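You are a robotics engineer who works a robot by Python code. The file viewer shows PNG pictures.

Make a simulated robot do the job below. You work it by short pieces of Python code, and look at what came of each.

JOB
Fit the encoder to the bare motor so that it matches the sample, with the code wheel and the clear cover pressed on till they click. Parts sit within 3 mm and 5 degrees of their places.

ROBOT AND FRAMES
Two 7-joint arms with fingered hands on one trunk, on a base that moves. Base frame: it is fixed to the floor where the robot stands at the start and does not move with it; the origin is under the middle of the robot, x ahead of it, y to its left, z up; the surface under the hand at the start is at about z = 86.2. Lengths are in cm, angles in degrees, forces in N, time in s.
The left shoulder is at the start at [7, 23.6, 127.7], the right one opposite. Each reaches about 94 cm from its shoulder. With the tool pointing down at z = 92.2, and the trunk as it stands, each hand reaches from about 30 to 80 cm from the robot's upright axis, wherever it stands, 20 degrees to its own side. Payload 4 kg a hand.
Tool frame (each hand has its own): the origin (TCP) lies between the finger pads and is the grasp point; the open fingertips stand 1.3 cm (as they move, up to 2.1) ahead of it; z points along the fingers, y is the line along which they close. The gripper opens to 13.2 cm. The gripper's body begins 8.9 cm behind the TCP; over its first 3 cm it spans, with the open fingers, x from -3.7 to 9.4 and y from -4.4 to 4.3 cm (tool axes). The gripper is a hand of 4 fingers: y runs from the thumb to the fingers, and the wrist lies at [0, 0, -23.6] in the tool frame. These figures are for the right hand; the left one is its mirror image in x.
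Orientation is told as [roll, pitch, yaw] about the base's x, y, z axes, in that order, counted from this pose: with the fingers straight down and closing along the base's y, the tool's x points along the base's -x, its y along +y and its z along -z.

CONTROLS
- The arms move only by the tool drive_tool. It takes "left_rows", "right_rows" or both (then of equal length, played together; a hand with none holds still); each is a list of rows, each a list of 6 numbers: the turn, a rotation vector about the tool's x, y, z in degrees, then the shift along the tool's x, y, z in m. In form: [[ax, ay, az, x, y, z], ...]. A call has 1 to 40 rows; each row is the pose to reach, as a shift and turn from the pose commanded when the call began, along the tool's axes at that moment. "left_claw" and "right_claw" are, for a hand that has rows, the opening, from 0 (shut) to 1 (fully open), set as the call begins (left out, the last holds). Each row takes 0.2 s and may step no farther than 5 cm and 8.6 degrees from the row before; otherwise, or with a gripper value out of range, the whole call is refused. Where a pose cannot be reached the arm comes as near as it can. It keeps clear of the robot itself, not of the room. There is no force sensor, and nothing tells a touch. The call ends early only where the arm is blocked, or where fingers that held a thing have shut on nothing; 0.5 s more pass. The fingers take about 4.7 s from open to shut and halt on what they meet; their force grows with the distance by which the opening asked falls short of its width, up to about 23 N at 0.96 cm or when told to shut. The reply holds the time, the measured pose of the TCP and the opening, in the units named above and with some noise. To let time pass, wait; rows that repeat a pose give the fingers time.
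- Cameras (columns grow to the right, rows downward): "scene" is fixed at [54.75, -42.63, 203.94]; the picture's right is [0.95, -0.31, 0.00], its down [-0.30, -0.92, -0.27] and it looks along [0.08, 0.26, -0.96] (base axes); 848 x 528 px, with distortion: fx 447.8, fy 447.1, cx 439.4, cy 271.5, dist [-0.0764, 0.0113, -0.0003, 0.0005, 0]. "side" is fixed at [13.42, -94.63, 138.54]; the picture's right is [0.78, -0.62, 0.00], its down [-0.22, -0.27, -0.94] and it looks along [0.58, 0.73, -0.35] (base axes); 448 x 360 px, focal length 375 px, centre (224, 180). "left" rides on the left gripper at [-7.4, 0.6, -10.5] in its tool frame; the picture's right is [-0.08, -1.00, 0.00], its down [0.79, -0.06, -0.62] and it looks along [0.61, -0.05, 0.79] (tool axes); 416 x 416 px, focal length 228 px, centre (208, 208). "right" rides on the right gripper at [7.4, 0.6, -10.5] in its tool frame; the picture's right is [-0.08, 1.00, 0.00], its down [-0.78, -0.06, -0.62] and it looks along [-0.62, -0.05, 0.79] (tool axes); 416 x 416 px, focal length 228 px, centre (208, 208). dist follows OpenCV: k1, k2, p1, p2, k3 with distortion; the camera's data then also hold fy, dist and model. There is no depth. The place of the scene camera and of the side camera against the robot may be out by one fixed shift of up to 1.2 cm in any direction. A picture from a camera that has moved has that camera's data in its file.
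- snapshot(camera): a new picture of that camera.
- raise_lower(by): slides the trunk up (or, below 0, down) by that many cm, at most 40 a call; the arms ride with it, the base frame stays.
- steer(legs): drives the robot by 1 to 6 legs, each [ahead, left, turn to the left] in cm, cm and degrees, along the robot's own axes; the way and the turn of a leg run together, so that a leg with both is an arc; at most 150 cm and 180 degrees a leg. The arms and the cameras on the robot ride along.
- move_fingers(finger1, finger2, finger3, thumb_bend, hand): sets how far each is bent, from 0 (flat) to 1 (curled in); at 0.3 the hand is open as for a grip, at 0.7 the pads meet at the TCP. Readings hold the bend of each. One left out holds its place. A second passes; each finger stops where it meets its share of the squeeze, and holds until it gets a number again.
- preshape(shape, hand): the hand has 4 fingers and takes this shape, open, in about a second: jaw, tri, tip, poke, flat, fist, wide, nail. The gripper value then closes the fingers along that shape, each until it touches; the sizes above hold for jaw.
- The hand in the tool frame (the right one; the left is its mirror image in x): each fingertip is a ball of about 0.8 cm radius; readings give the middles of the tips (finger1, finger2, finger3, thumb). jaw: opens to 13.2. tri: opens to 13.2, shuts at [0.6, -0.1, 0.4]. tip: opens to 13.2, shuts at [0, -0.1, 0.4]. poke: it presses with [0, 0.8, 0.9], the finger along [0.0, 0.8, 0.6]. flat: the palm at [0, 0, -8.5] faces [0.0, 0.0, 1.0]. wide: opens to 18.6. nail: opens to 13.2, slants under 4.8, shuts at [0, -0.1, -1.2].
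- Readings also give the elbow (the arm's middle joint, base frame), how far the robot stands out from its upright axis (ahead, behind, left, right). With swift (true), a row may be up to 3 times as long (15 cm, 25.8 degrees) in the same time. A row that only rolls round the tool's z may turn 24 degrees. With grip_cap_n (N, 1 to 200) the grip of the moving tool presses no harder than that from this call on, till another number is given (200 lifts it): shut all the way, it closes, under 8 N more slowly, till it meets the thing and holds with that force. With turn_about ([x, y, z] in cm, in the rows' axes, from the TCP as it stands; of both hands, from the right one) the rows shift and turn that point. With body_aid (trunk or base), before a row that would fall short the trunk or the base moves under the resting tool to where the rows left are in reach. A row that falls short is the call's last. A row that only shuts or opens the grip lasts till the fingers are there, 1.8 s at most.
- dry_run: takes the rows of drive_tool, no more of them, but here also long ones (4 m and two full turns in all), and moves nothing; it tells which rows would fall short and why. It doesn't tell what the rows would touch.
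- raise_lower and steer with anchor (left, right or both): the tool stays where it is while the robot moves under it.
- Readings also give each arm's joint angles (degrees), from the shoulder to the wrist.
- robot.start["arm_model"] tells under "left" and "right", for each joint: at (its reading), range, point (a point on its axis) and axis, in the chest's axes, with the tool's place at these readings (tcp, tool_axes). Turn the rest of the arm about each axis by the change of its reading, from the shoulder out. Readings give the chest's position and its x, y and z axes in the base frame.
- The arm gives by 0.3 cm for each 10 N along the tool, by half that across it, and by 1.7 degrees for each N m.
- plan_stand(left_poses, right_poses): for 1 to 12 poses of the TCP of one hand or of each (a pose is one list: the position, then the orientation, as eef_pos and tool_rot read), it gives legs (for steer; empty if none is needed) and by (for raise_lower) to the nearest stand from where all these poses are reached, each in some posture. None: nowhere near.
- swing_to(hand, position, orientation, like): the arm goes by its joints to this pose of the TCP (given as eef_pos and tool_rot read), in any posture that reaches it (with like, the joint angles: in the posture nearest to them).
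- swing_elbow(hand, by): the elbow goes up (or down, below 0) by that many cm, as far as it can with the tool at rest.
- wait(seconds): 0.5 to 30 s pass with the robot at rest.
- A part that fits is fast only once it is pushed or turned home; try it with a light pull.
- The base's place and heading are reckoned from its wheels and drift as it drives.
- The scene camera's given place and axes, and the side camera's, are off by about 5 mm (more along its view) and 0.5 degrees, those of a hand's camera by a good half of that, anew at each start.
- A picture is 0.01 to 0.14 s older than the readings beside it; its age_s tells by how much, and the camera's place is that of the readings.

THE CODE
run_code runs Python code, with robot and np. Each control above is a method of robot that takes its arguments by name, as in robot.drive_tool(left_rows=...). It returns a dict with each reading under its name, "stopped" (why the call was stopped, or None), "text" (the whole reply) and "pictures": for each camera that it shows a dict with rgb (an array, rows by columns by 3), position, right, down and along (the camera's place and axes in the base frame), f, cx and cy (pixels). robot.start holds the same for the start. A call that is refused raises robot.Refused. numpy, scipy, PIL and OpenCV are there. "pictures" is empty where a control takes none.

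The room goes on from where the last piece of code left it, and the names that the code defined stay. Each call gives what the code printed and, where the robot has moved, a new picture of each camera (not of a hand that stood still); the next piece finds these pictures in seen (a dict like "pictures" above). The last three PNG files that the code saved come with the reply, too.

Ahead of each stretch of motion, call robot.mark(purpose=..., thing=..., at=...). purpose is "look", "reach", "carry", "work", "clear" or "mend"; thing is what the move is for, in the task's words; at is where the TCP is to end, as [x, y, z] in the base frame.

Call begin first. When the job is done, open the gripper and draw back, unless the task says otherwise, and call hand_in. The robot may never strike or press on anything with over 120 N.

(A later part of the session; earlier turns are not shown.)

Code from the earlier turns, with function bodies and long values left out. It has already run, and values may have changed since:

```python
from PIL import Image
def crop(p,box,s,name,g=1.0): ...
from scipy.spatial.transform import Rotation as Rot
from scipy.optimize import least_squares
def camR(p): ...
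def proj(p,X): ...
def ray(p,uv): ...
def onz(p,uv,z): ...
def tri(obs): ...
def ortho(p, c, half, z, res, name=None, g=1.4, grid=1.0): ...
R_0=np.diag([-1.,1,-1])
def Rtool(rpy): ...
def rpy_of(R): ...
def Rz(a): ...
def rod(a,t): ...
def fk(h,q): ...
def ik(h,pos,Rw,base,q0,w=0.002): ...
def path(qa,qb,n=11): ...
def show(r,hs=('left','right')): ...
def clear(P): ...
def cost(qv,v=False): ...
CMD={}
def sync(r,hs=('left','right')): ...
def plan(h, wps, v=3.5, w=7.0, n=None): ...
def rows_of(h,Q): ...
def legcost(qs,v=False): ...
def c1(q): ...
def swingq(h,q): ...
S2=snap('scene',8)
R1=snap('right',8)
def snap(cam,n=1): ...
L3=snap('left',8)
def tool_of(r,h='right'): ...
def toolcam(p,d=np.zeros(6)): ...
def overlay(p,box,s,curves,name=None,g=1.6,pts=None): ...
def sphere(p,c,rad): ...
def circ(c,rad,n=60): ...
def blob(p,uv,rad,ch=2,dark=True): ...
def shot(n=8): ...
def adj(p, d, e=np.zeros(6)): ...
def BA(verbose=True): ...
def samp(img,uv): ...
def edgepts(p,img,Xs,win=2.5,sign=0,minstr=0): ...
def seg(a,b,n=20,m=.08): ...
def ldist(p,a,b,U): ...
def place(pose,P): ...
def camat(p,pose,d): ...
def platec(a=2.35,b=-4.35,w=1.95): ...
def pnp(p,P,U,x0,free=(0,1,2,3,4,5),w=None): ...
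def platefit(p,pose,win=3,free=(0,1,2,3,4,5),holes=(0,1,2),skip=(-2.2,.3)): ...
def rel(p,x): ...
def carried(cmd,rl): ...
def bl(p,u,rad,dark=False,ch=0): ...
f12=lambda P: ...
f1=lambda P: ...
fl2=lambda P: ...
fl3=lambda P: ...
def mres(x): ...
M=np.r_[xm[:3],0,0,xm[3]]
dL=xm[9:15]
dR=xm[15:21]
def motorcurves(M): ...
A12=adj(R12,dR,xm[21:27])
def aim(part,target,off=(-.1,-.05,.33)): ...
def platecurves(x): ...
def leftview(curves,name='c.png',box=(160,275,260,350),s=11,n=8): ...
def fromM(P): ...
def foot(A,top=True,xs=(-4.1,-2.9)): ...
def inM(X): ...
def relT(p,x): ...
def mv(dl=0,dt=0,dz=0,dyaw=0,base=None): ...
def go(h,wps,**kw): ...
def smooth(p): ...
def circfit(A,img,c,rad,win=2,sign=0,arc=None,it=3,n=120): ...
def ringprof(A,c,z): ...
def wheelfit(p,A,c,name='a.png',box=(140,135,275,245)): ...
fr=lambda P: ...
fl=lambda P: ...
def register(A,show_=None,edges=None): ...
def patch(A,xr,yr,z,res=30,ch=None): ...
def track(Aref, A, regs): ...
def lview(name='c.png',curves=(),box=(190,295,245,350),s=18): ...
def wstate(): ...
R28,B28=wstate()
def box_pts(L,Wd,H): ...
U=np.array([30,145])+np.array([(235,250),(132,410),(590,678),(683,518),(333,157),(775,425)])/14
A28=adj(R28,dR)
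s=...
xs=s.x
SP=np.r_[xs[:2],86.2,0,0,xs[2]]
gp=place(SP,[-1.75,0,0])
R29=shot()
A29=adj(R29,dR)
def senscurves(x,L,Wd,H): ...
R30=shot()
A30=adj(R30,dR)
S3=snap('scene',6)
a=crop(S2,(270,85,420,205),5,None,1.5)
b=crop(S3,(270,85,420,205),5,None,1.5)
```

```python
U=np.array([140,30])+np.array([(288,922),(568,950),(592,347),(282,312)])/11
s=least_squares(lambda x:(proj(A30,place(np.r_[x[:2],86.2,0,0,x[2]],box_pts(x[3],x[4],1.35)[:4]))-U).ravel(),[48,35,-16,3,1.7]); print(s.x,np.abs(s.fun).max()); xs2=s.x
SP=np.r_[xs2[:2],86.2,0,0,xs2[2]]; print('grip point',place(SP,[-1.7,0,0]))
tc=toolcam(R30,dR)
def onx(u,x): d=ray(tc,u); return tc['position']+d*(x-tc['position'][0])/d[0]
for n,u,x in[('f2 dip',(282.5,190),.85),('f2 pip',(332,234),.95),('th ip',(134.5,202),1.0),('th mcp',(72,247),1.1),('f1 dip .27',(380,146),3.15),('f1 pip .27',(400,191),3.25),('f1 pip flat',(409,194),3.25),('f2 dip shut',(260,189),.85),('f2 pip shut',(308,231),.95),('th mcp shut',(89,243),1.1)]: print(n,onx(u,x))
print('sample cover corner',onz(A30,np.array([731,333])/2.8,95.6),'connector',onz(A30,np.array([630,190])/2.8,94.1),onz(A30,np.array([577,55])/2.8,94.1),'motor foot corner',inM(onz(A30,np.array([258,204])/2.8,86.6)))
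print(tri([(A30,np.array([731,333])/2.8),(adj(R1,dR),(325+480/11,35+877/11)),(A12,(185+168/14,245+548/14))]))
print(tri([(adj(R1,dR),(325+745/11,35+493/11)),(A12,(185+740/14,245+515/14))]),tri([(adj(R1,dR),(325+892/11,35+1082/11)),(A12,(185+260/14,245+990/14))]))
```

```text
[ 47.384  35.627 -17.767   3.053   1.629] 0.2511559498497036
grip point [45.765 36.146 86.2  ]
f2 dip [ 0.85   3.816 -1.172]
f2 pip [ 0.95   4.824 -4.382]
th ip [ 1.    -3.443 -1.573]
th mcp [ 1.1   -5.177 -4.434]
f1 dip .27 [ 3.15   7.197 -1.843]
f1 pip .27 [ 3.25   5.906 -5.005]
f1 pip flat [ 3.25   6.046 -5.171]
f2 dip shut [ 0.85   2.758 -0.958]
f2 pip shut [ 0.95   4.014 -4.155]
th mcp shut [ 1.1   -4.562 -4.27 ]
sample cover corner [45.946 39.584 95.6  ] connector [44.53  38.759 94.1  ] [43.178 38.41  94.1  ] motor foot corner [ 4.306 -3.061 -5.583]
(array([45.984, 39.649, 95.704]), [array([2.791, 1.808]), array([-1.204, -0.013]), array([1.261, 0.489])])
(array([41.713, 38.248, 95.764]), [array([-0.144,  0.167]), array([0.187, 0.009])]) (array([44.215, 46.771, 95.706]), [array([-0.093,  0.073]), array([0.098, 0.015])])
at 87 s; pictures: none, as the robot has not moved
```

```python
SM=np.r_[42.68,43.72,M[2],0,0,M[5]]
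def chain(P,R,n=6):
    out=[]
    for a,b,ra,rb in zip(P[:-1],P[1:],R[:-1],R[1:]):
        out+=[np.r_[np.array(a)*(1-t)+np.array(b)*t,ra*(1-t)+rb*t] for t in np.linspace(0,1,n)]
    return np.array(out)
def handmodel(op,spare):
    k=(op-.9)/2.2; H={}
    H['f2']=chain([[0,1.2+1.2*k,.5],[0,2.76+1.05*k,-1-.2*k],[0,4+.8*k,-4.2-.2*k],[0,3.3,-9]],[.85,1.05,1.15,1.3])
    H['th']=chain([[0,-1.45-1.1*k,.37],[0,-2.5-.95*k,-1.5],[0,-4.56-.6*k,-4.3],[0,-3.3,-9]],[.92,1.15,1.3,1.5])
    for n,x in(('f1',2.3),('f3',-2.3)):
        H[n]=chain([[x,10.3-2.5*spare,-1.28+1.68*spare],[x,8.4-1.2*spare,-2.5+.65*spare],[x,6,-5.1],[x,3.3,-9]],[.85,1.05,1.15,1.3])
    H['palm']=np.array([[x,y,z,1] for x in(-3,0,3) for y in(-3.5,0,3.5) for z in(-9.7,-13)]); H['cam']=np.array([[7.6,.6,-10.8,2.4]])
    return H
def sdbox(P,pose,lo,hi):
    Q=(P-pose[:3])@Rz(pose[5]); d=np.maximum(np.array(lo)-Q,Q-np.array(hi)); return np.linalg.norm(np.maximum(d,0),axis=1)+np.minimum(d.max(1),0)
BBX=np.r_[50.15,22.7,86.2,0,0,14.9]
OBST={'s.motor':(SM,[-2.87,-2.87,-6],[2.87,2.87,0]),'s.cover':(SM,[-4.8,-2.3,0],[2.7,2.3,3.6]),'s.conn':(SM,[-5.3,-.8,.8],[-4,.8,2.2]),'s.foot':(SM,[-4.6,-3.2,-6],[4.6,3.2,-5.55]),
'motor':(M,[-2.87,-2.87,-6],[2.87,2.87,0]),'plate':(M,[-4.45,-2,0],[2.45,2,1.7]),'foot':(M,[-4.6,-3.2,-6],[4.6,3.2,-5.55]),'bluebox':(BBX,[0,-13,0],[13,0,8]),'bluemotor':(BBX,[4.5,-13,8],[8.5,-1,12]),'table':(np.r_[0,0,86.2,0,0,0],[-100,-100,-5],[100,100,0])}
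def clearance(t,R,op,spare,top=4,skip=()):
    out=[]
    for n,S in handmodel(op,spare).items():
        P=S[:,:3]@R.T+t
        for o,b in OBST.items():
            if (n,o) in skip: continue
            out.append((round(float((sdbox(P,*b)-S[:,3]).min()),2),n,o))
    return sorted(out)[:top]
def Rlean(yaw,th,ph): return Rz(yaw)@Rot.from_euler('x',ph,degrees=True).as_matrix()@Rot.from_euler('y',th,degrees=True).as_matrix()@R_0
G=place(SP,[-1.6,0,1.05]); PIN=np.array([0,-.1,.44])
for th in(30,38,45):
  for dy in(0,-6):
    R=Rlean(SP[5]+dy,th,5); t=G-R@PIN
    print(th,dy,'open',clearance(t,R,2.6,0,3,[('f2','table'),('th','table')]),'\n     shut',clearance(t,R,1.3,1,3,[('f2','table'),('th','table')]))
```

```text
30 0 open [(0.99, 'f2', 's.foot'), (1.02, 'f1', 's.motor'), (1.17, 'th', 'motor')] 
     shut [(-0.22, 'f3', 'table'), (-0.07, 'f1', 's.motor'), (1.03, 'f1', 's.cover')]
30 -6 open [(0.61, 'th', 'motor'), (1.11, 'f2', 's.foot'), (1.44, 'f3', 'table')] 
     shut [(-0.22, 'f3', 'table'), (0.71, 'f1', 's.motor'), (0.89, 'th', 'motor')]
38 0 open [(0.99, 'f2', 's.foot'), (1.05, 'f3', 'table'), (1.55, 'f1', 's.motor')] 
     shut [(-0.49, 'f3', 'table'), (0.07, 'f1', 's.motor'), (1.42, 'f2', 's.foot')]
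38 -6 open [(1.01, 'th', 'motor'), (1.05, 'f3', 'table'), (1.11, 'f2', 's.foot')] 
     shut [(-0.49, 'f3', 'table'), (0.84, 'f1', 's.motor'), (1.26, 'th', 'motor')]
45 0 open [(0.7, 'f3', 'table'), (0.99, 'f2', 's.foot'), (1.8, 'th', 'foot')] 
     shut [(-0.7, 'f3', 'table'), (0.22, 'f1', 's.motor'), (1.41, 'f2', 's.foot')]
45 -6 open [(0.7, 'f3', 'table'), (1.11, 'f2', 's.foot'), (1.37, 'th', 'motor')] 
     shut [(-0.7, 'f3', 'table'), (0.98, 'f1', 's.motor'), (1.55, 'f2', 's.foot')]
at 87 s; pictures: none, as the robot has not moved
```

```python
U28=np.array([30,145])+np.array([(235,250),(132,410),(590,678),(683,518),(333,157),(775,425)])/14
UL=np.array([294,298])-np.array([(592,203),(222,315),(447,350),(610,392),(452,522)])/24
U1=np.array([283-50,85])+np.array([(670,362),(735,435),(897,290),(835,210)])/11
def f(x):
    P=place(np.r_[x[:3],0,0,x[3]],box_pts(*x[4:7]))
    return np.r_[(proj(adj(R28,dR,np.r_[x[7:10],0,0,0]),P)-U28).ravel()/.4,(proj(adj(L3,dL,np.r_[x[10:13],0,0,0]),P[[0,2,3,4,5]])-UL).ravel()/.4,(proj(adj(R1,dR,np.r_[x[13:16],0,0,0]),P[:4])-U1).ravel()/.5,x[7:]/.1]
s=least_squares(f,np.r_[52.6,36.3,86.2,-7,3,1.65,1.3,np.zeros(9)]); print(s.x[:7],np.sqrt(np.diag(np.linalg.inv(s.jac.T@s.jac)))[:7],s.cost)
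RS=Rlean(SP[5]-4,36,5.5); G=place(SP,[-1.6,0,1.05]); tS=G-RS@PIN; print(tS,rpy_of(RS))
OF=np.array([-.28,.22,.47])
hover=np.r_[tS-OF+Rz(SP[5])@[1.3,0,2.6],rpy_of(RS)]
Q=plan('right',[hover],2,6)
for q in Q: print(q.round(1),clearance(q[:3]+OF,Rtool(q[3:]),3,0,2))
go('right',[hover,np.r_[tS-OF,rpy_of(RS)]],dry=True);
```

```text
[52.614 36.29  86.208 -7.356  2.982  1.648  1.292] [0.082 0.087 0.11  0.519 0.029 0.039 0.041] 8.91766739653037
[46.125 36.08  87.614] [  6.787  35.809 -17.783]
[50.7 36.5 91.8  0.5  2.7 -8.6] [(3.1, 'f1', 's.cover'), (3.79, 'f2', 's.cover')]
[ 50.2  36.3  91.5   1.5   8.1 -10.1] [(3.12, 'f1', 's.cover'), (3.38, 'f2', 's.cover')]
[ 49.7  36.2  91.1   2.6  13.6 -11.6] [(3.02, 'f2', 's.cover'), (3.15, 'f1', 's.cover')]
[ 49.2  36.   90.8   3.6  19.  -13.1] [(2.72, 'f2', 's.cover'), (3.18, 'f1', 's.cover')]
[ 48.7  35.8  90.5   4.6  24.4 -14.6] [(2.47, 'f2', 's.cover'), (3.2, 'f1', 's.cover')]
[ 48.2  35.7  90.1   5.7  29.8 -16.1] [(2.3, 'f2', 's.cover'), (2.81, 'th', 'motor')]
[ 47.8  35.5  89.9   6.4  33.9 -17.3] [(2.23, 'f2', 's.cover'), (2.34, 'th', 'motor')]
[ 47.6  35.5  89.7   6.8  35.8 -17.8] [(2.13, 'th', 'motor'), (2.21, 'f2', 's.cover')]
8 every row is in reach
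right fingertips at the last pose, as now bent (base frame): [[49.1, 45.7, 91.0], [47.0, 38.4, 87.4], [52.6, 44.6, 88.2], [45.2, 33.8, 87.1]]
at 87 s; pictures: scene, side
```

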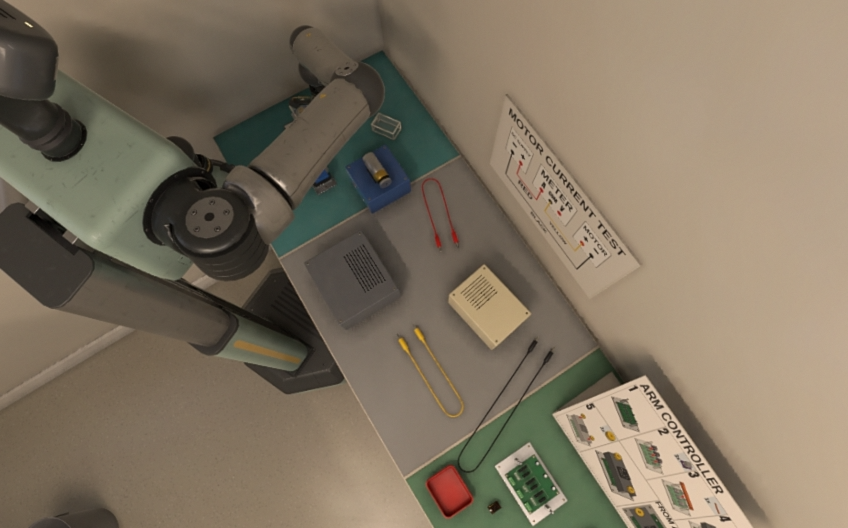

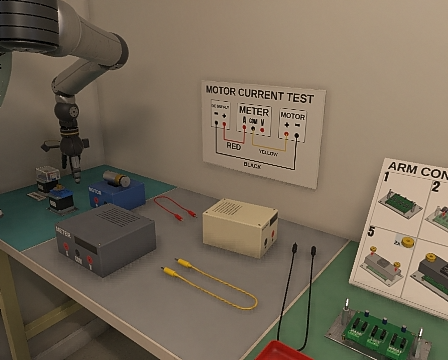

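```python
SL,SW,SHt=3.0,1.64,1.3
robot.mark(purpose='reach',thing='encoder sensor',at=[46.1,36.1,87.6])
r=go('right',[hover],v=2,w=6,claw=2.7/13.2)
R31=shot(); A31=adj(R31,dR)
T=R31['tool']; tips=np.array(r['right_fingertips'])[[1,3]]*[0,1,1]@Rtool(T[3:]).T+T[:3]; print(tips)
overlay(A31,(130,100,290,240),7,senscurves(SP,SL,SW,SHt)+[sphere(A31,tips[0],.8),sphere(A31,tips[1],.9)],'a.png',1.9)
LG=lview(box=(240,250,340,330),s=11)
```

```text
stopped None t 89.9 base [12.15, 2.18, 39.6] chest [12.35, 2.34, 141.55]
right ('eef_pos', [47.68, 35.46, 90.21]) ('tool_rot', [6.8, 35.8, -17.7]) ('opening', 2.58) ('shape', 'tip') ('bend', [0.03, 0.62, 0.03, 0.63]) ('fingertips', [[2.27, 9.95, -0.83], [0.04, 2.2, 0.54], [-2.27, 9.93, -0.93], [0.0, -2.26, 0.36]]) ('joint angles', [67.2, 21.5, -100.0, 74.5, -48.1, 15.9, 111.3]) ('elbow', [62.44, 0.28, 128.21])
cmd [ 47.643  35.464  89.744   6.787  35.809 -17.783] off [ 0.037 -0.004  0.466]
tool by camera data [ 47.664  35.494  90.171   6.705  35.974 -17.7  ] minus cmd [0.021 0.03  0.427]
[[48.191 37.685 89.945]
 [46.647 33.506 89.668]]
at 90 s; pictures: scene, right, side, a.png, c.png
```

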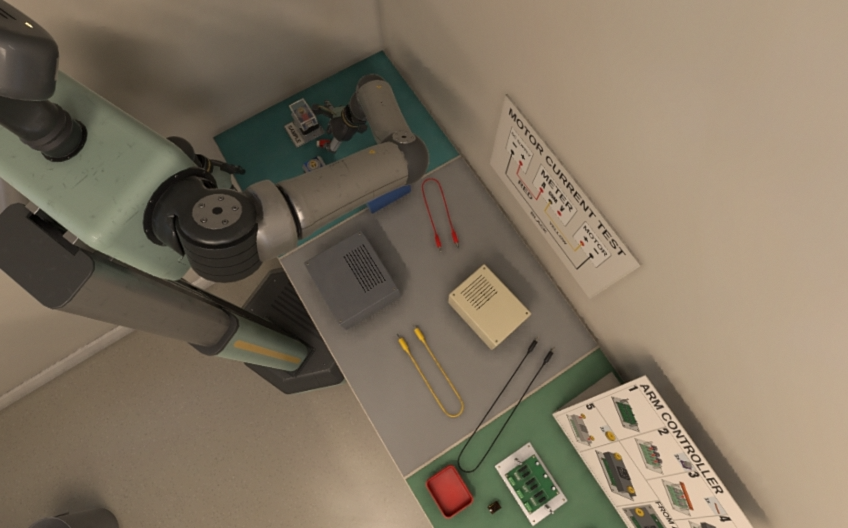

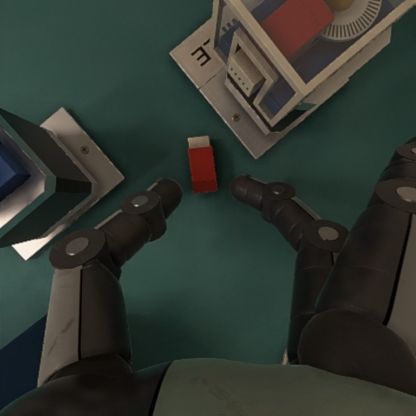

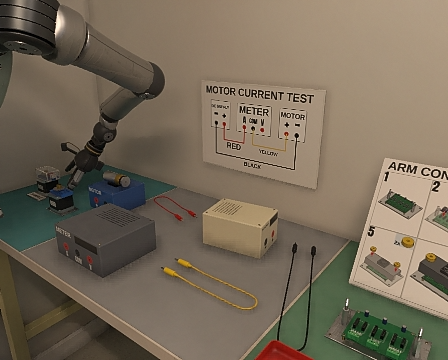

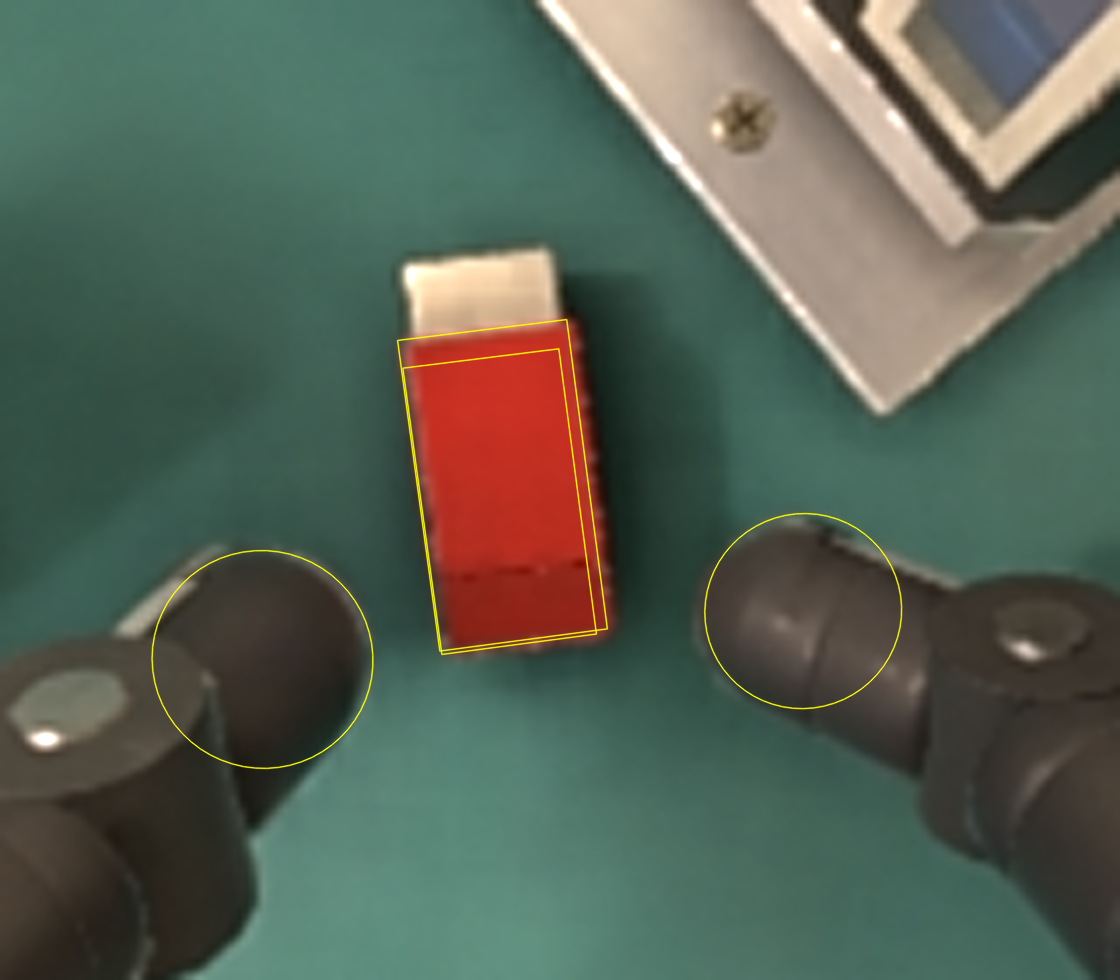

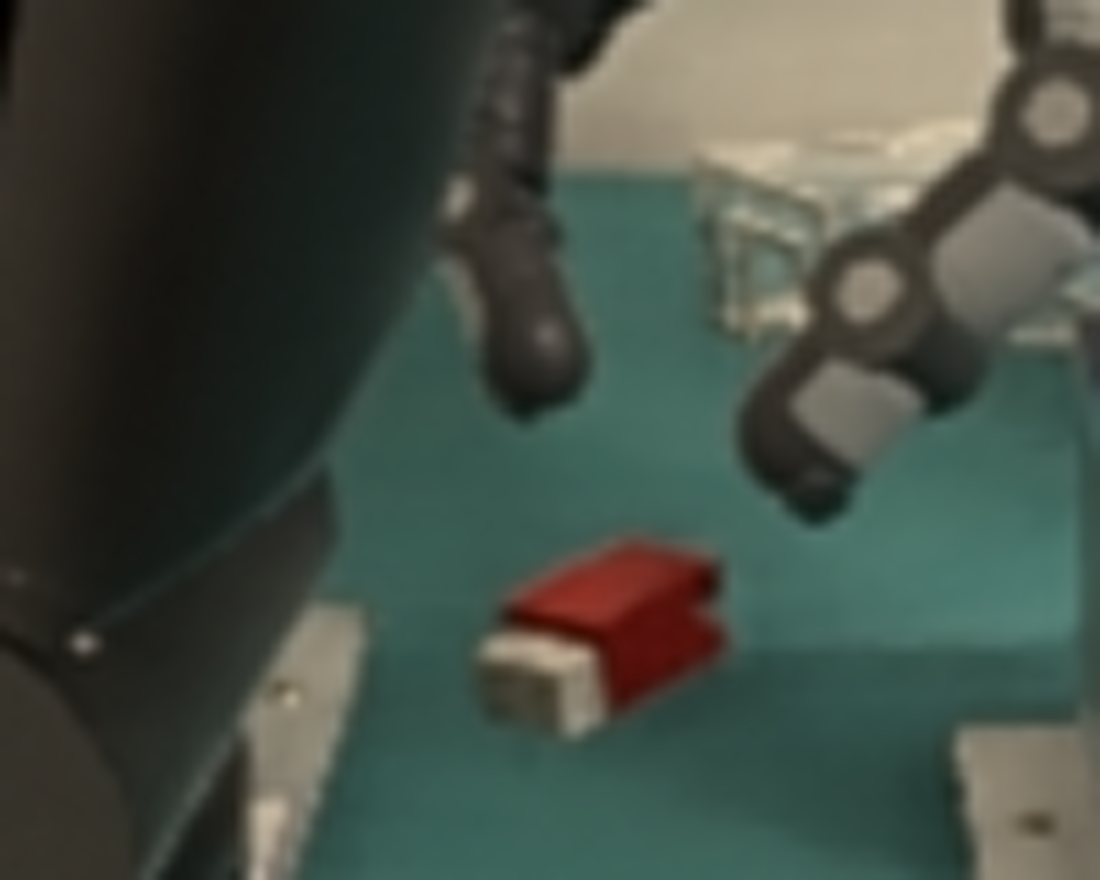

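```python
RS=Rlean(SP[5]-4,36,2.8); G=place(SP,[-1.65,.05,1.0]); tS=G-RS@PIN; OF=np.array([.03,.02,.45])
print(clearance(tS,RS,2.6,0,5),clearance(tS,RS,1.3,.5,5))
r=go('right',[np.r_[tS-OF,rpy_of(RS)]],v=1.0)
R32=shot(); A32=adj(R32,dR)
T=R32['tool']; tips=np.array(r['right_fingertips'])[[1,3]]*[0,1,1]@Rtool(T[3:]).T+T[:3]; print(tips,(tips-SP[:3])@Rz(SP[5]))
overlay(A32,(130,120,290,250),7,senscurves(SP,SL,SW,SHt)+[sphere(A32,tips[0],.8),sphere(A32,tips[1],.9)],'a.png',1.9)
LG=lview(box=(240,250,340,330),s=11,curves=senscurves(SP,SL,SW,SHt)+[sphere(LG,tips[0],.8),sphere(LG,tips[1],.9)])
```

```text
[(0.03, 'th', 'table'), (0.21, 'f2', 'table'), (0.7, 'f3', 'table'), (0.94, 'f2', 's.foot'), (1.19, 'th', 'motor')] [(-0.04, 'f3', 'table'), (0.06, 'th', 'table'), (0.18, 'f2', 'table'), (1.36, 'f2', 's.foot'), (1.45, 'th', 'motor')]
stopped None t 91.4 base [12.16, 2.18, 39.6] chest [12.31, 2.19, 141.66]
right ('eef_pos', [46.15, 36.1, 87.86]) ('tool_rot', [3.4, 36.0, -19.9]) ('opening', 2.64) ('shape', 'tip') ('bend', [0.03, 0.62, 0.03, 0.62]) ('fingertips', [[2.27, 9.95, -0.83], [0.04, 2.2, 0.54], [-2.27, 9.93, -0.93], [0.03, -2.2, 0.44]]) ('joint angles', [65.3, 16.6, -100.9, 68.1, -48.8, 17.4, 111.2]) ('elbow', [60.56, 2.91, 127.02])
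cmd [ 46.069  36.139  87.11    3.46   35.95  -19.734] off [ 0.081 -0.039  0.75 ]
tool by camera data [ 46.057  36.142  87.925   3.133  36.012 -19.91 ] minus cmd [-0.012  0.003  0.814]
[[46.584 38.319 87.586]
 [45.008 34.211 87.472]] [[-1.583  2.319  1.386]
 [-1.83  -2.074  1.272]]
at 91 s; pictures: scene, right, side, a.png, c.png
```

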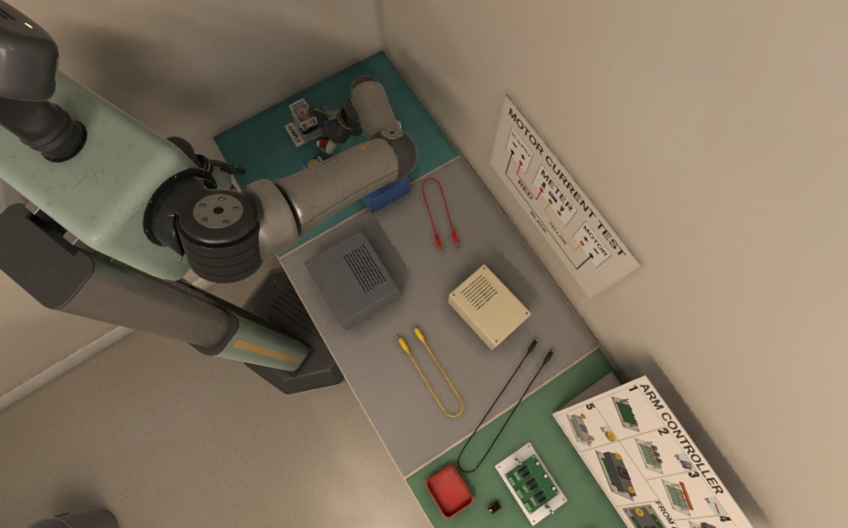

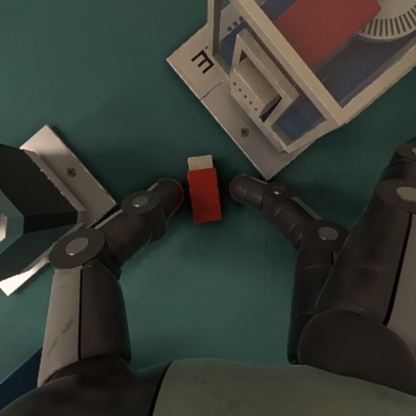

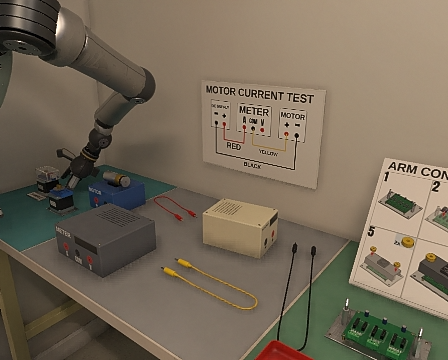

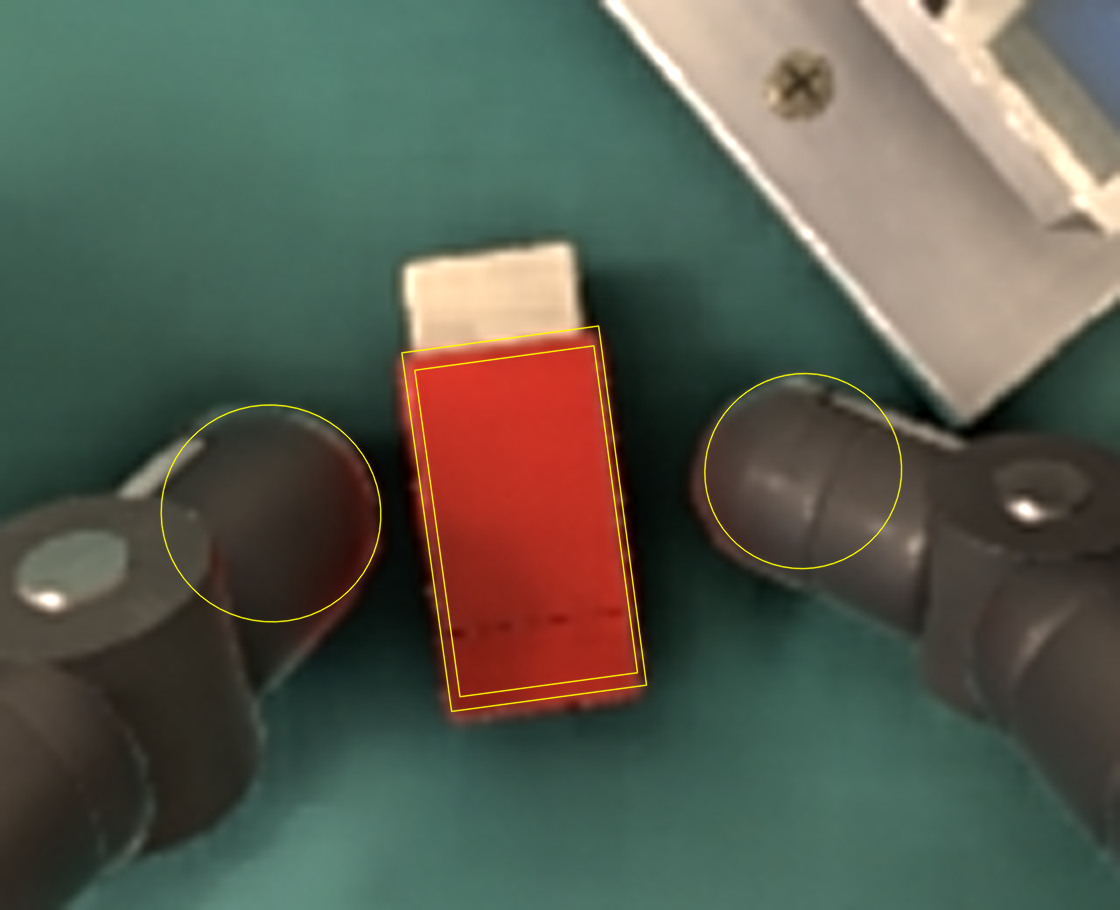

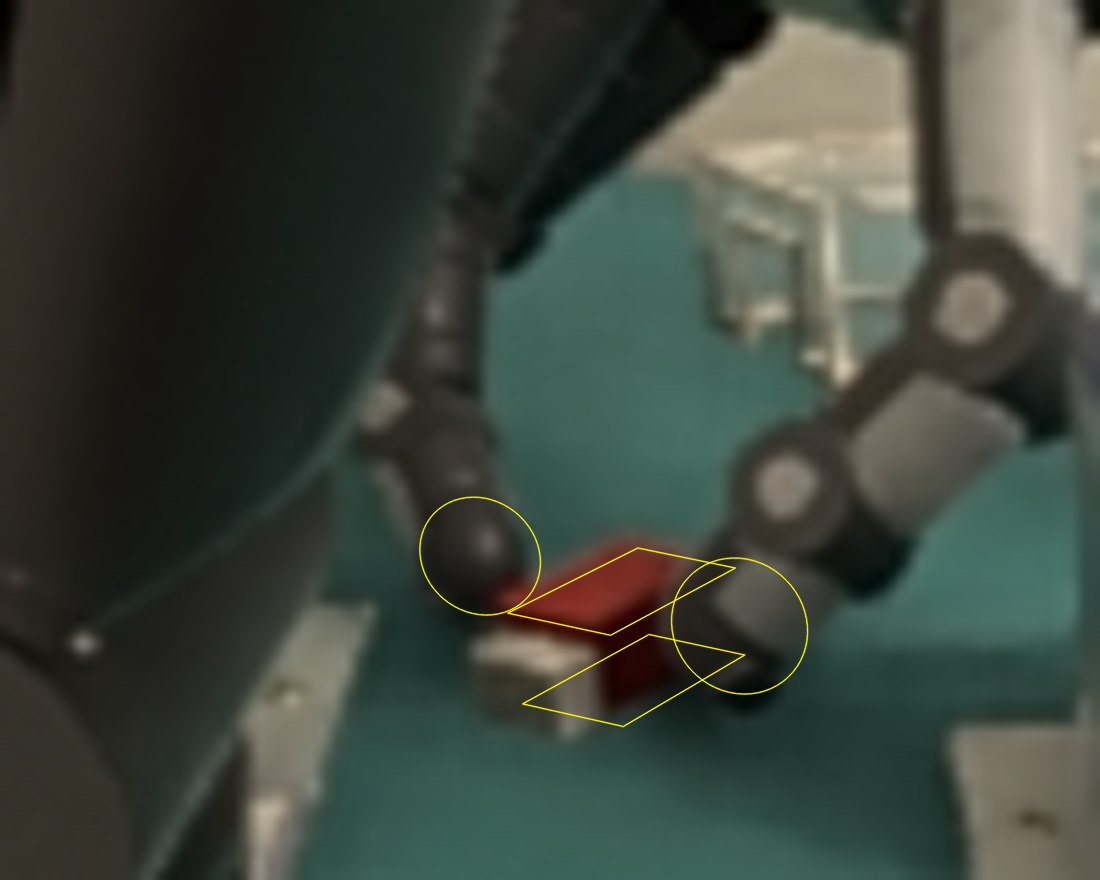

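```python
SC=np.array([[0,SW/2,SHt],[0,-SW/2,SHt],[-SL,-SW/2,SHt],[-SL,SW/2,SHt]])
def sensfit(A,x,free=(0,1,2,5),win=3,skip=None):
    x=np.array(x,float); free=list(free); F=A['F']
    for it in range(3):
        Es=[]
        for i in range(4):
            S=seg(SC[i],SC[(i+1)%4],30,.08)
            if skip and i%2: S=S[(S[:,0]<skip[0])|(S[:,0]>skip[1])]
            Es.append(edgepts(A,F[...,0]-F[...,1],place(x,S),win if it==0 else 1.5))
        def f(y):
            z=x.copy(); z[free]=y; Cn=place(z,SC); return np.concatenate([ldist(A,Cn[i],Cn[(i+1)%4],Es[i]) for i in range(4)])
        s=least_squares(f,x[free],loss='soft_l1',f_scale=.2); x[free]=s.x
    return x,round(float(np.median(np.abs(s.fun))),2)
for A in(A30,A31,A32): print(sensfit(A,SP))
for A,u1,u2 in((A31,(130+743/7,100+122/7),(84.5,150)),(A32,(130+800/7,120+85/7),(71,173))):
    a=onz(A,blob(A,u1,6,2),86.7); b=onz(A,blob(A,u2,6,2),86.7); print(a,b,np.linalg.norm(a-b),A['position'])
Image.fromarray(crop(LG,(255,255,315,300),18,None,3)[::-1,::-1]).save('c.png')
```

```text
(array([ 47.345,  35.639,  86.386,   0.   ,   0.   , -18.185]), 0.09)
(array([ 47.459,  35.669,  86.278,   0.   ,   0.   , -17.732]), 0.06)
(array([ 47.444,  35.581,  86.331,   0.   ,   0.   , -17.816]), 0.07)
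[43.616 39.958 86.7  ] [41.257 29.379 86.7  ] 10.839470634016266 [ 47.623  34.89  102.989]
[43.588 39.892 86.7  ] [41.206 29.26  86.7  ] 10.895695289903818 [ 46.232  36.147 100.755]
at 91 s; pictures: c.png
```

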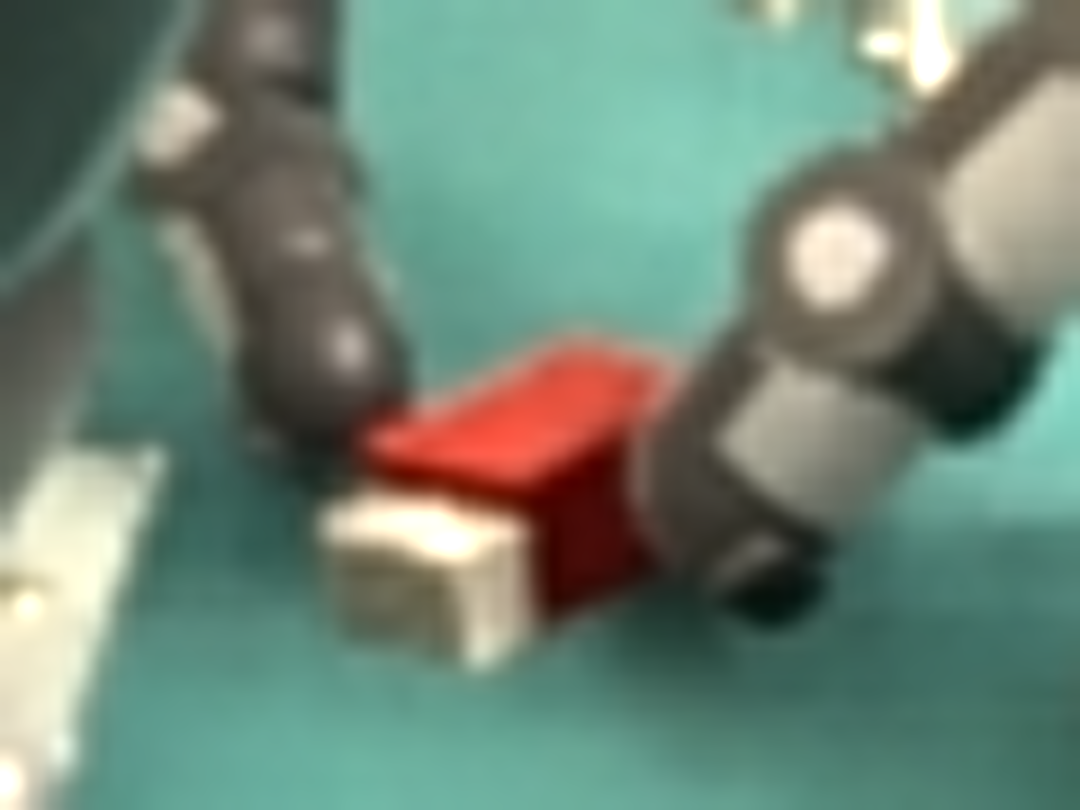

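```python
RS=Rlean(SP[5]-3.5,36,2.0); c=CMD['right'].copy(); c[:3]+=Rz(SP[5])@[.08,-.12,-.24]; c[3:]=rpy_of(RS)
r=go('right',[c],v=1.0,hold=1)
R33=shot(); A33=adj(R33,dR); xS,e=sensfit(A33,SP); print(xS,e)
T=R33['tool']; tips=np.array([[0,2.12,.48],[0,-2.22,.38]])@Rtool(T[3:]).T+T[:3]; print((tips-xS[:3])@Rz(xS[5]))
LG=snap('left',8); Image.fromarray(crop(LG,(255,255,315,300),18,None,3)[::-1,::-1]).save('c.png')
```

```text
stopped None t 91.9 base [12.15, 2.18, 39.6] chest [12.34, 2.15, 141.64]
right ('eef_pos', [46.02, 36.15, 87.74]) ('tool_rot', [2.6, 36.2, -19.9]) ('opening', 2.77) ('shape', 'tip') ('bend', [0.03, 0.62, 0.03, 0.62]) ('fingertips', [[2.27, 9.95, -0.83], [0.04, 2.2, 0.54], [-2.27, 9.93, -0.93], [0.02, -2.22, 0.28]]) ('joint angles', [65.5, 15.8, -101.3, 66.6, -49.5, 18.7, 110.7]) ('elbow', [60.73, 3.16, 127.02])
cmd [ 46.108  36.001  86.87    2.472  35.975 -19.814] off [-0.088  0.149  0.87 ]
tool by camera data [ 45.963  36.235  87.846   2.641  36.266 -19.667] minus cmd [-0.145  0.234  0.976]
[ 47.399  35.671  86.339   0.      0.    -17.903] 0.07
[[-1.7    2.241  1.199]
 [-1.892 -2.095  1.118]]
at 92 s; pictures: scene, side, c.png
```

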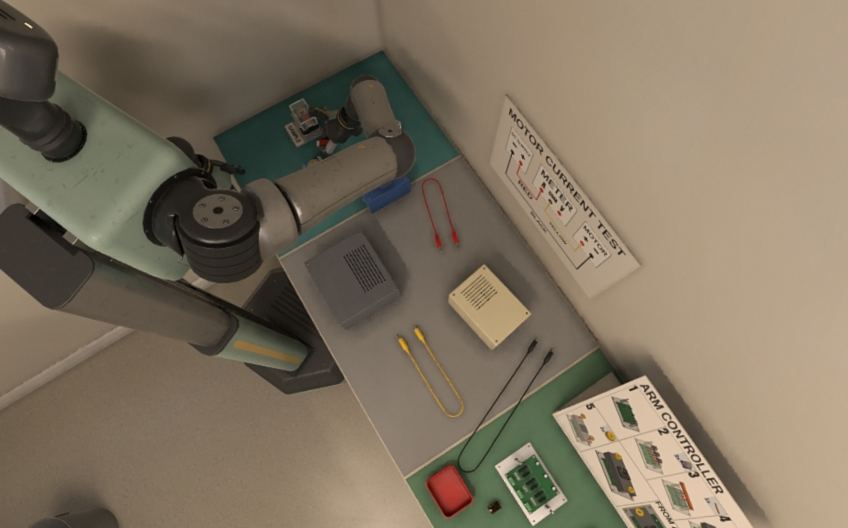

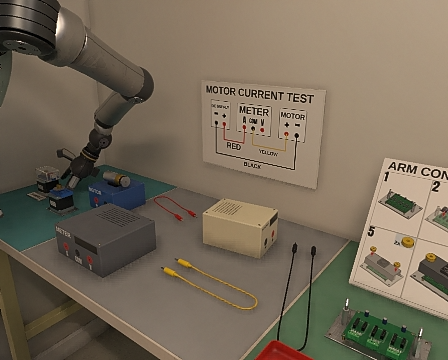

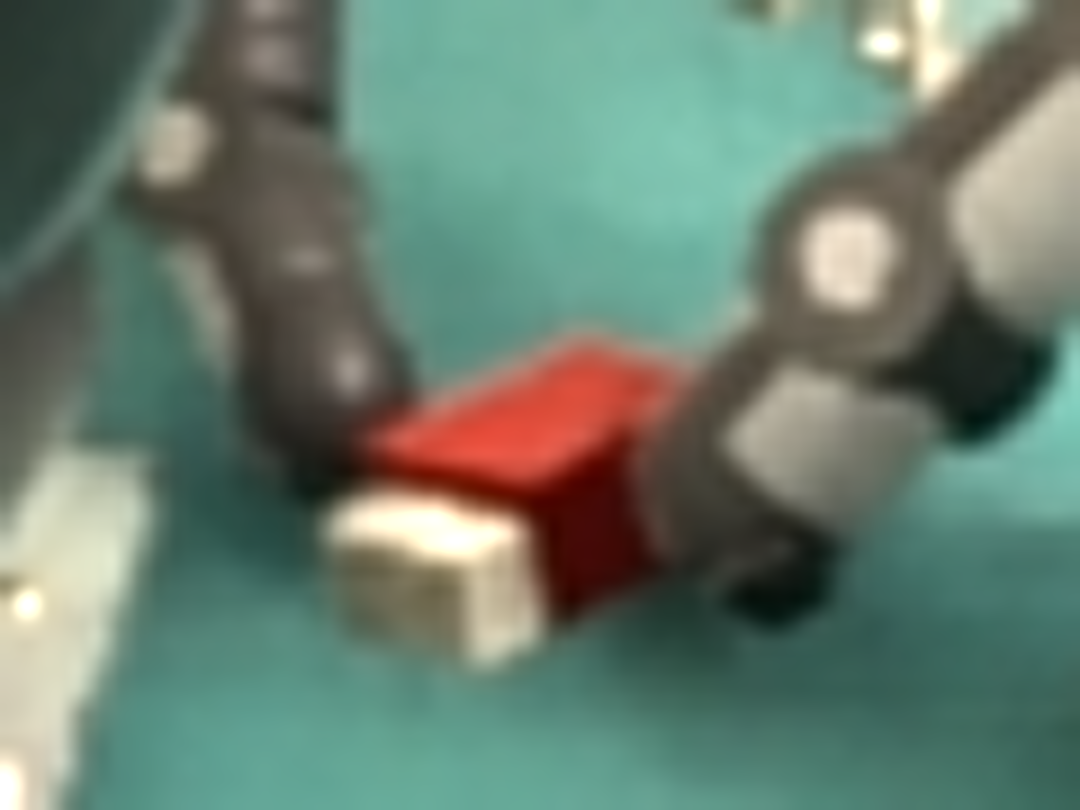

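```python
c=CMD['right'].copy(); c[2]+=.38; c[1]+=.04
r=go('right',[c],claw=0,grip_cap_n=7,hold=3)
R34=shot(); A34=adj(R34,dR); xS,e=sensfit(A34,SP,skip=(-2.4,-1.1)); print(xS,e)
crop(R34,(130,120,290,250),7,'a.png',1.9)
LG=snap('left',8); Image.fromarray(crop(LG,(255,255,315,300),18,None,3)[::-1,::-1]).save('c.png')
```

```text
stopped None t 93.2 base [12.15, 2.18, 39.6] chest [12.38, 2.16, 141.66]
right ('eef_pos', [45.93, 36.12, 87.86]) ('tool_rot', [2.2, 36.2, -20.1]) ('opening', 1.29) ('shape', 'tip') ('bend', [0.05, 0.68, 0.04, 0.65]) ('fingertips', [[2.37, 9.65, -0.89], [-0.05, 1.22, 0.55], [-2.27, 9.93, -0.93], [0.01, -1.73, 0.41]]) ('joint angles', [66.5, 15.9, -103.1, 67.3, -48.1, 19.5, 112.2]) ('elbow', [60.65, 3.25, 127.43])
cmd [ 46.108  36.041  87.25    2.472  35.975 -19.814] off [-0.178  0.079  0.61 ]
tool by camera data [ 46.047  36.111  87.807   2.191  36.304 -19.962] minus cmd [-0.061  0.071  0.557]
[ 47.388  35.419  86.248   0.      0.    -19.877] 0.12
at 93 s; pictures: scene, right, side, a.png, c.png
```

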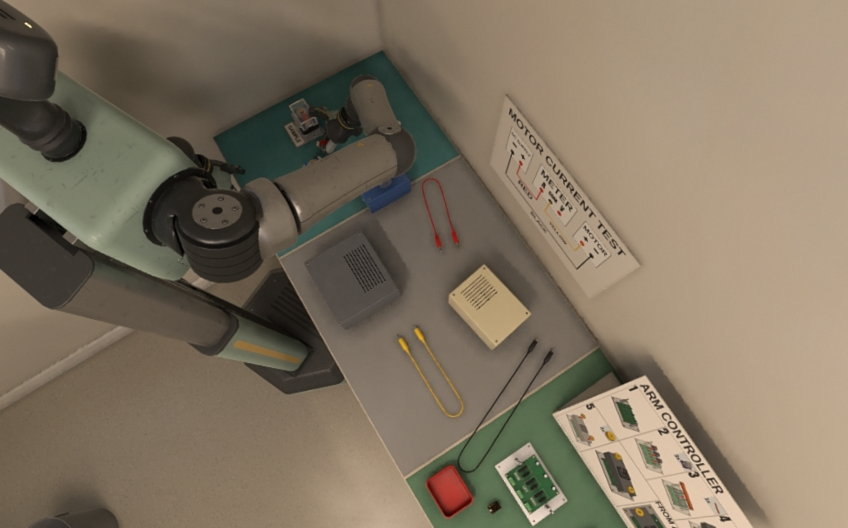

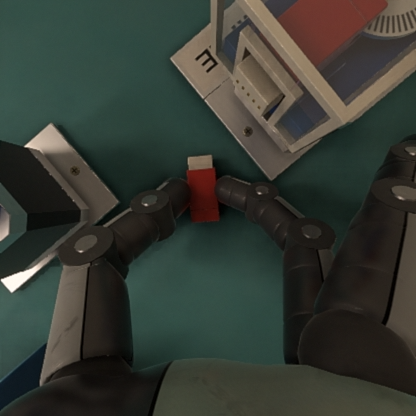

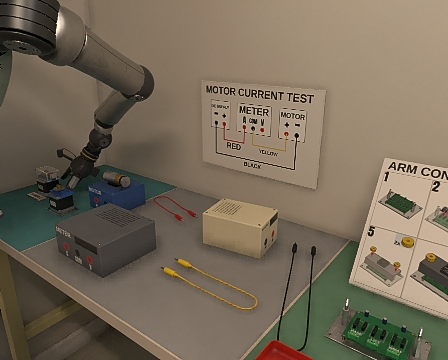

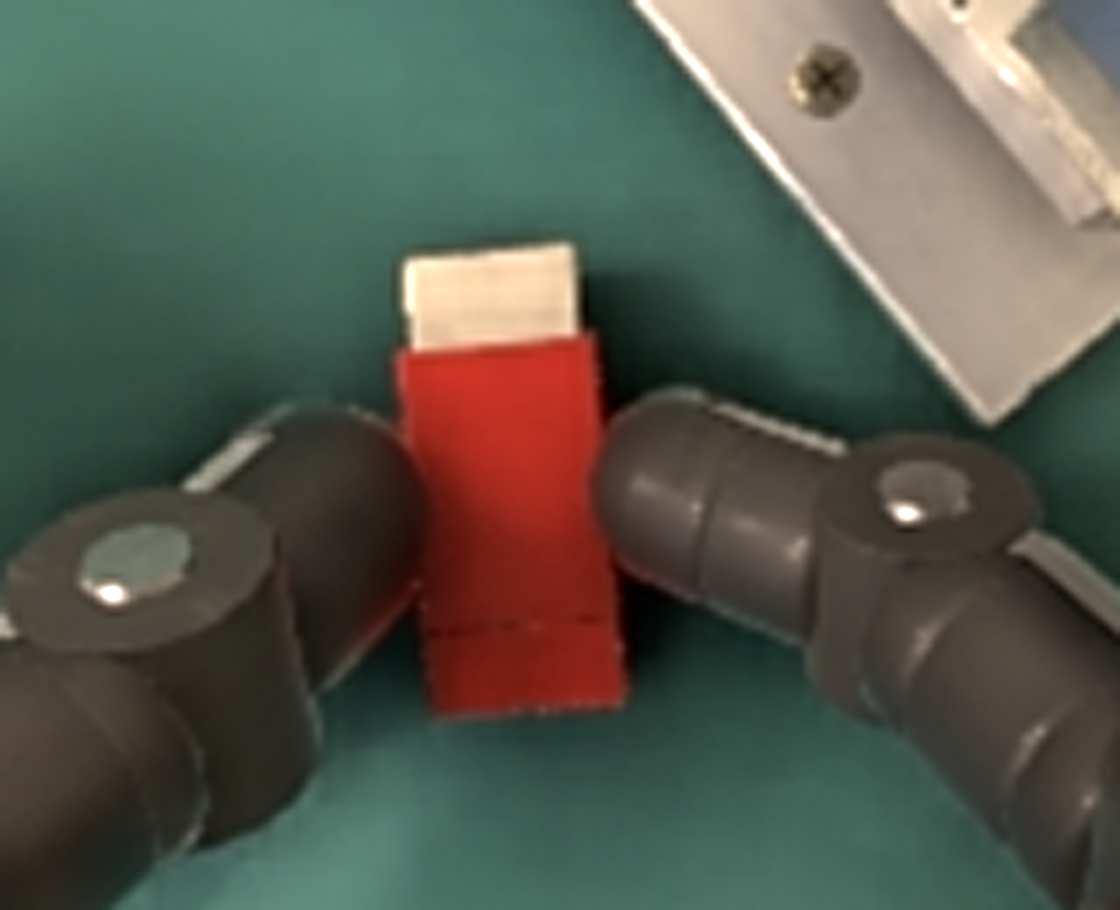

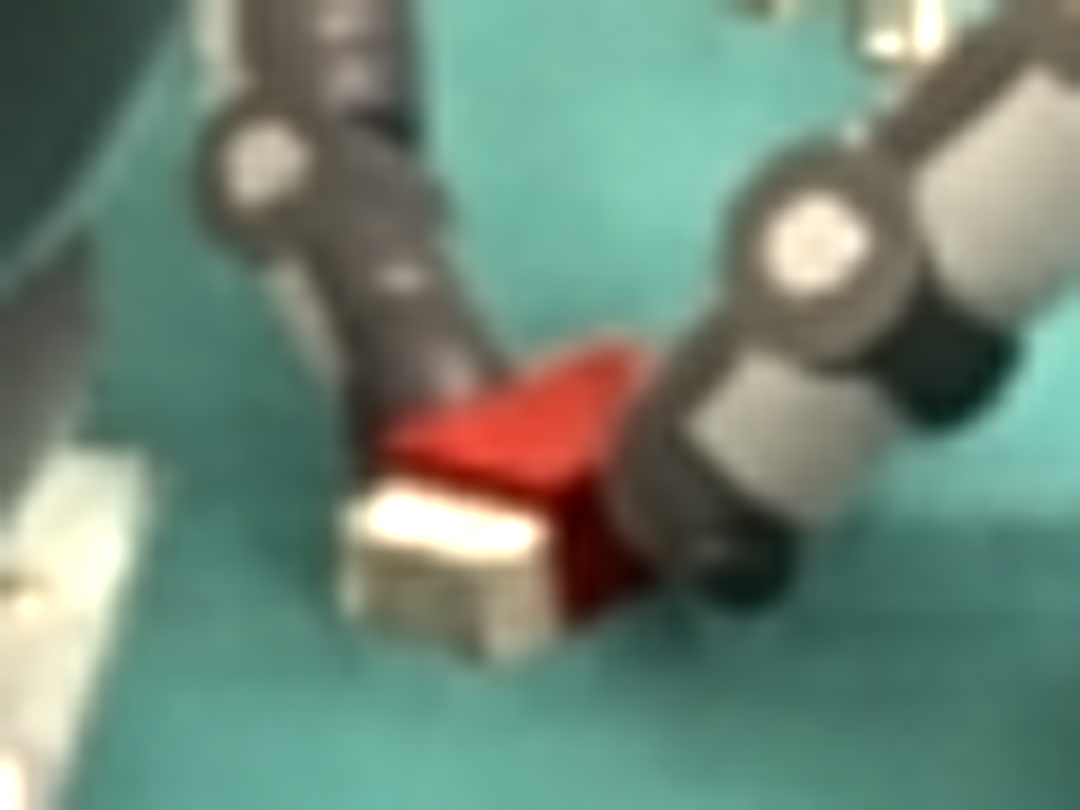

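```python
RSn=relT(R34,xS)
robot.mark(purpose='carry',thing='encoder sensor',at=[43.1,22.5,94.5])
c=CMD['right'].copy(); c1=c.copy(); c1[:3]+=[.4,-.05,.8]; c2=c.copy(); c2[:3]+=[2.4,-.3,2.6]
r=go('right',[c1,c2],v=1.0)
R35=shot(); A35=adj(R35,dR); print(carried(R35['tool'],RSn)); xS,e=sensfit(A35,carried(R35['tool'],RSn),skip=(-2.4,-1.1)); print(xS,e)
crop(R35,(130,120,290,250),7,'a.png',1.9)
LG=adj(snap('left',8),dL); Image.fromarray(overlay(LG,(245,270,305,315),18,senscurves(xS,SL,SW,SHt),None,2.6)[::-1,::-1]).save('c.png')
```

```text
stopped None t 94.7 base [12.15, 2.19, 39.6] chest [12.21, 2.3, 141.68]
right ('eef_pos', [48.47, 35.8, 90.3]) ('tool_rot', [2.4, 36.1, -19.9]) ('opening', 1.21) ('shape', 'tip') ('bend', [0.09, 0.67, 0.16, 0.66]) ('fingertips', [[2.33, 9.47, -0.66], [0.03, 1.28, 0.4], [-2.32, 9.01, -0.2], [0.01, -1.73, 0.41]]) ('joint angles', [69.1, 18.1, -102.0, 68.6, -50.7, 21.2, 111.8]) ('elbow', [61.85, 2.58, 128.95])
cmd [ 48.508  35.741  89.85    2.472  35.975 -19.814] off [-0.038  0.059  0.45 ]
tool by camera data [ 48.368  35.887  90.346   2.381  36.074 -20.002] minus cmd [-0.141  0.146  0.495]
[ 49.714  35.192  88.792   0.153  -0.23  -20.029]
[ 49.727  35.295  88.709   0.153  -0.23  -18.584] 0.09
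at 95 s; pictures: scene, right, side, a.png, c.png
```

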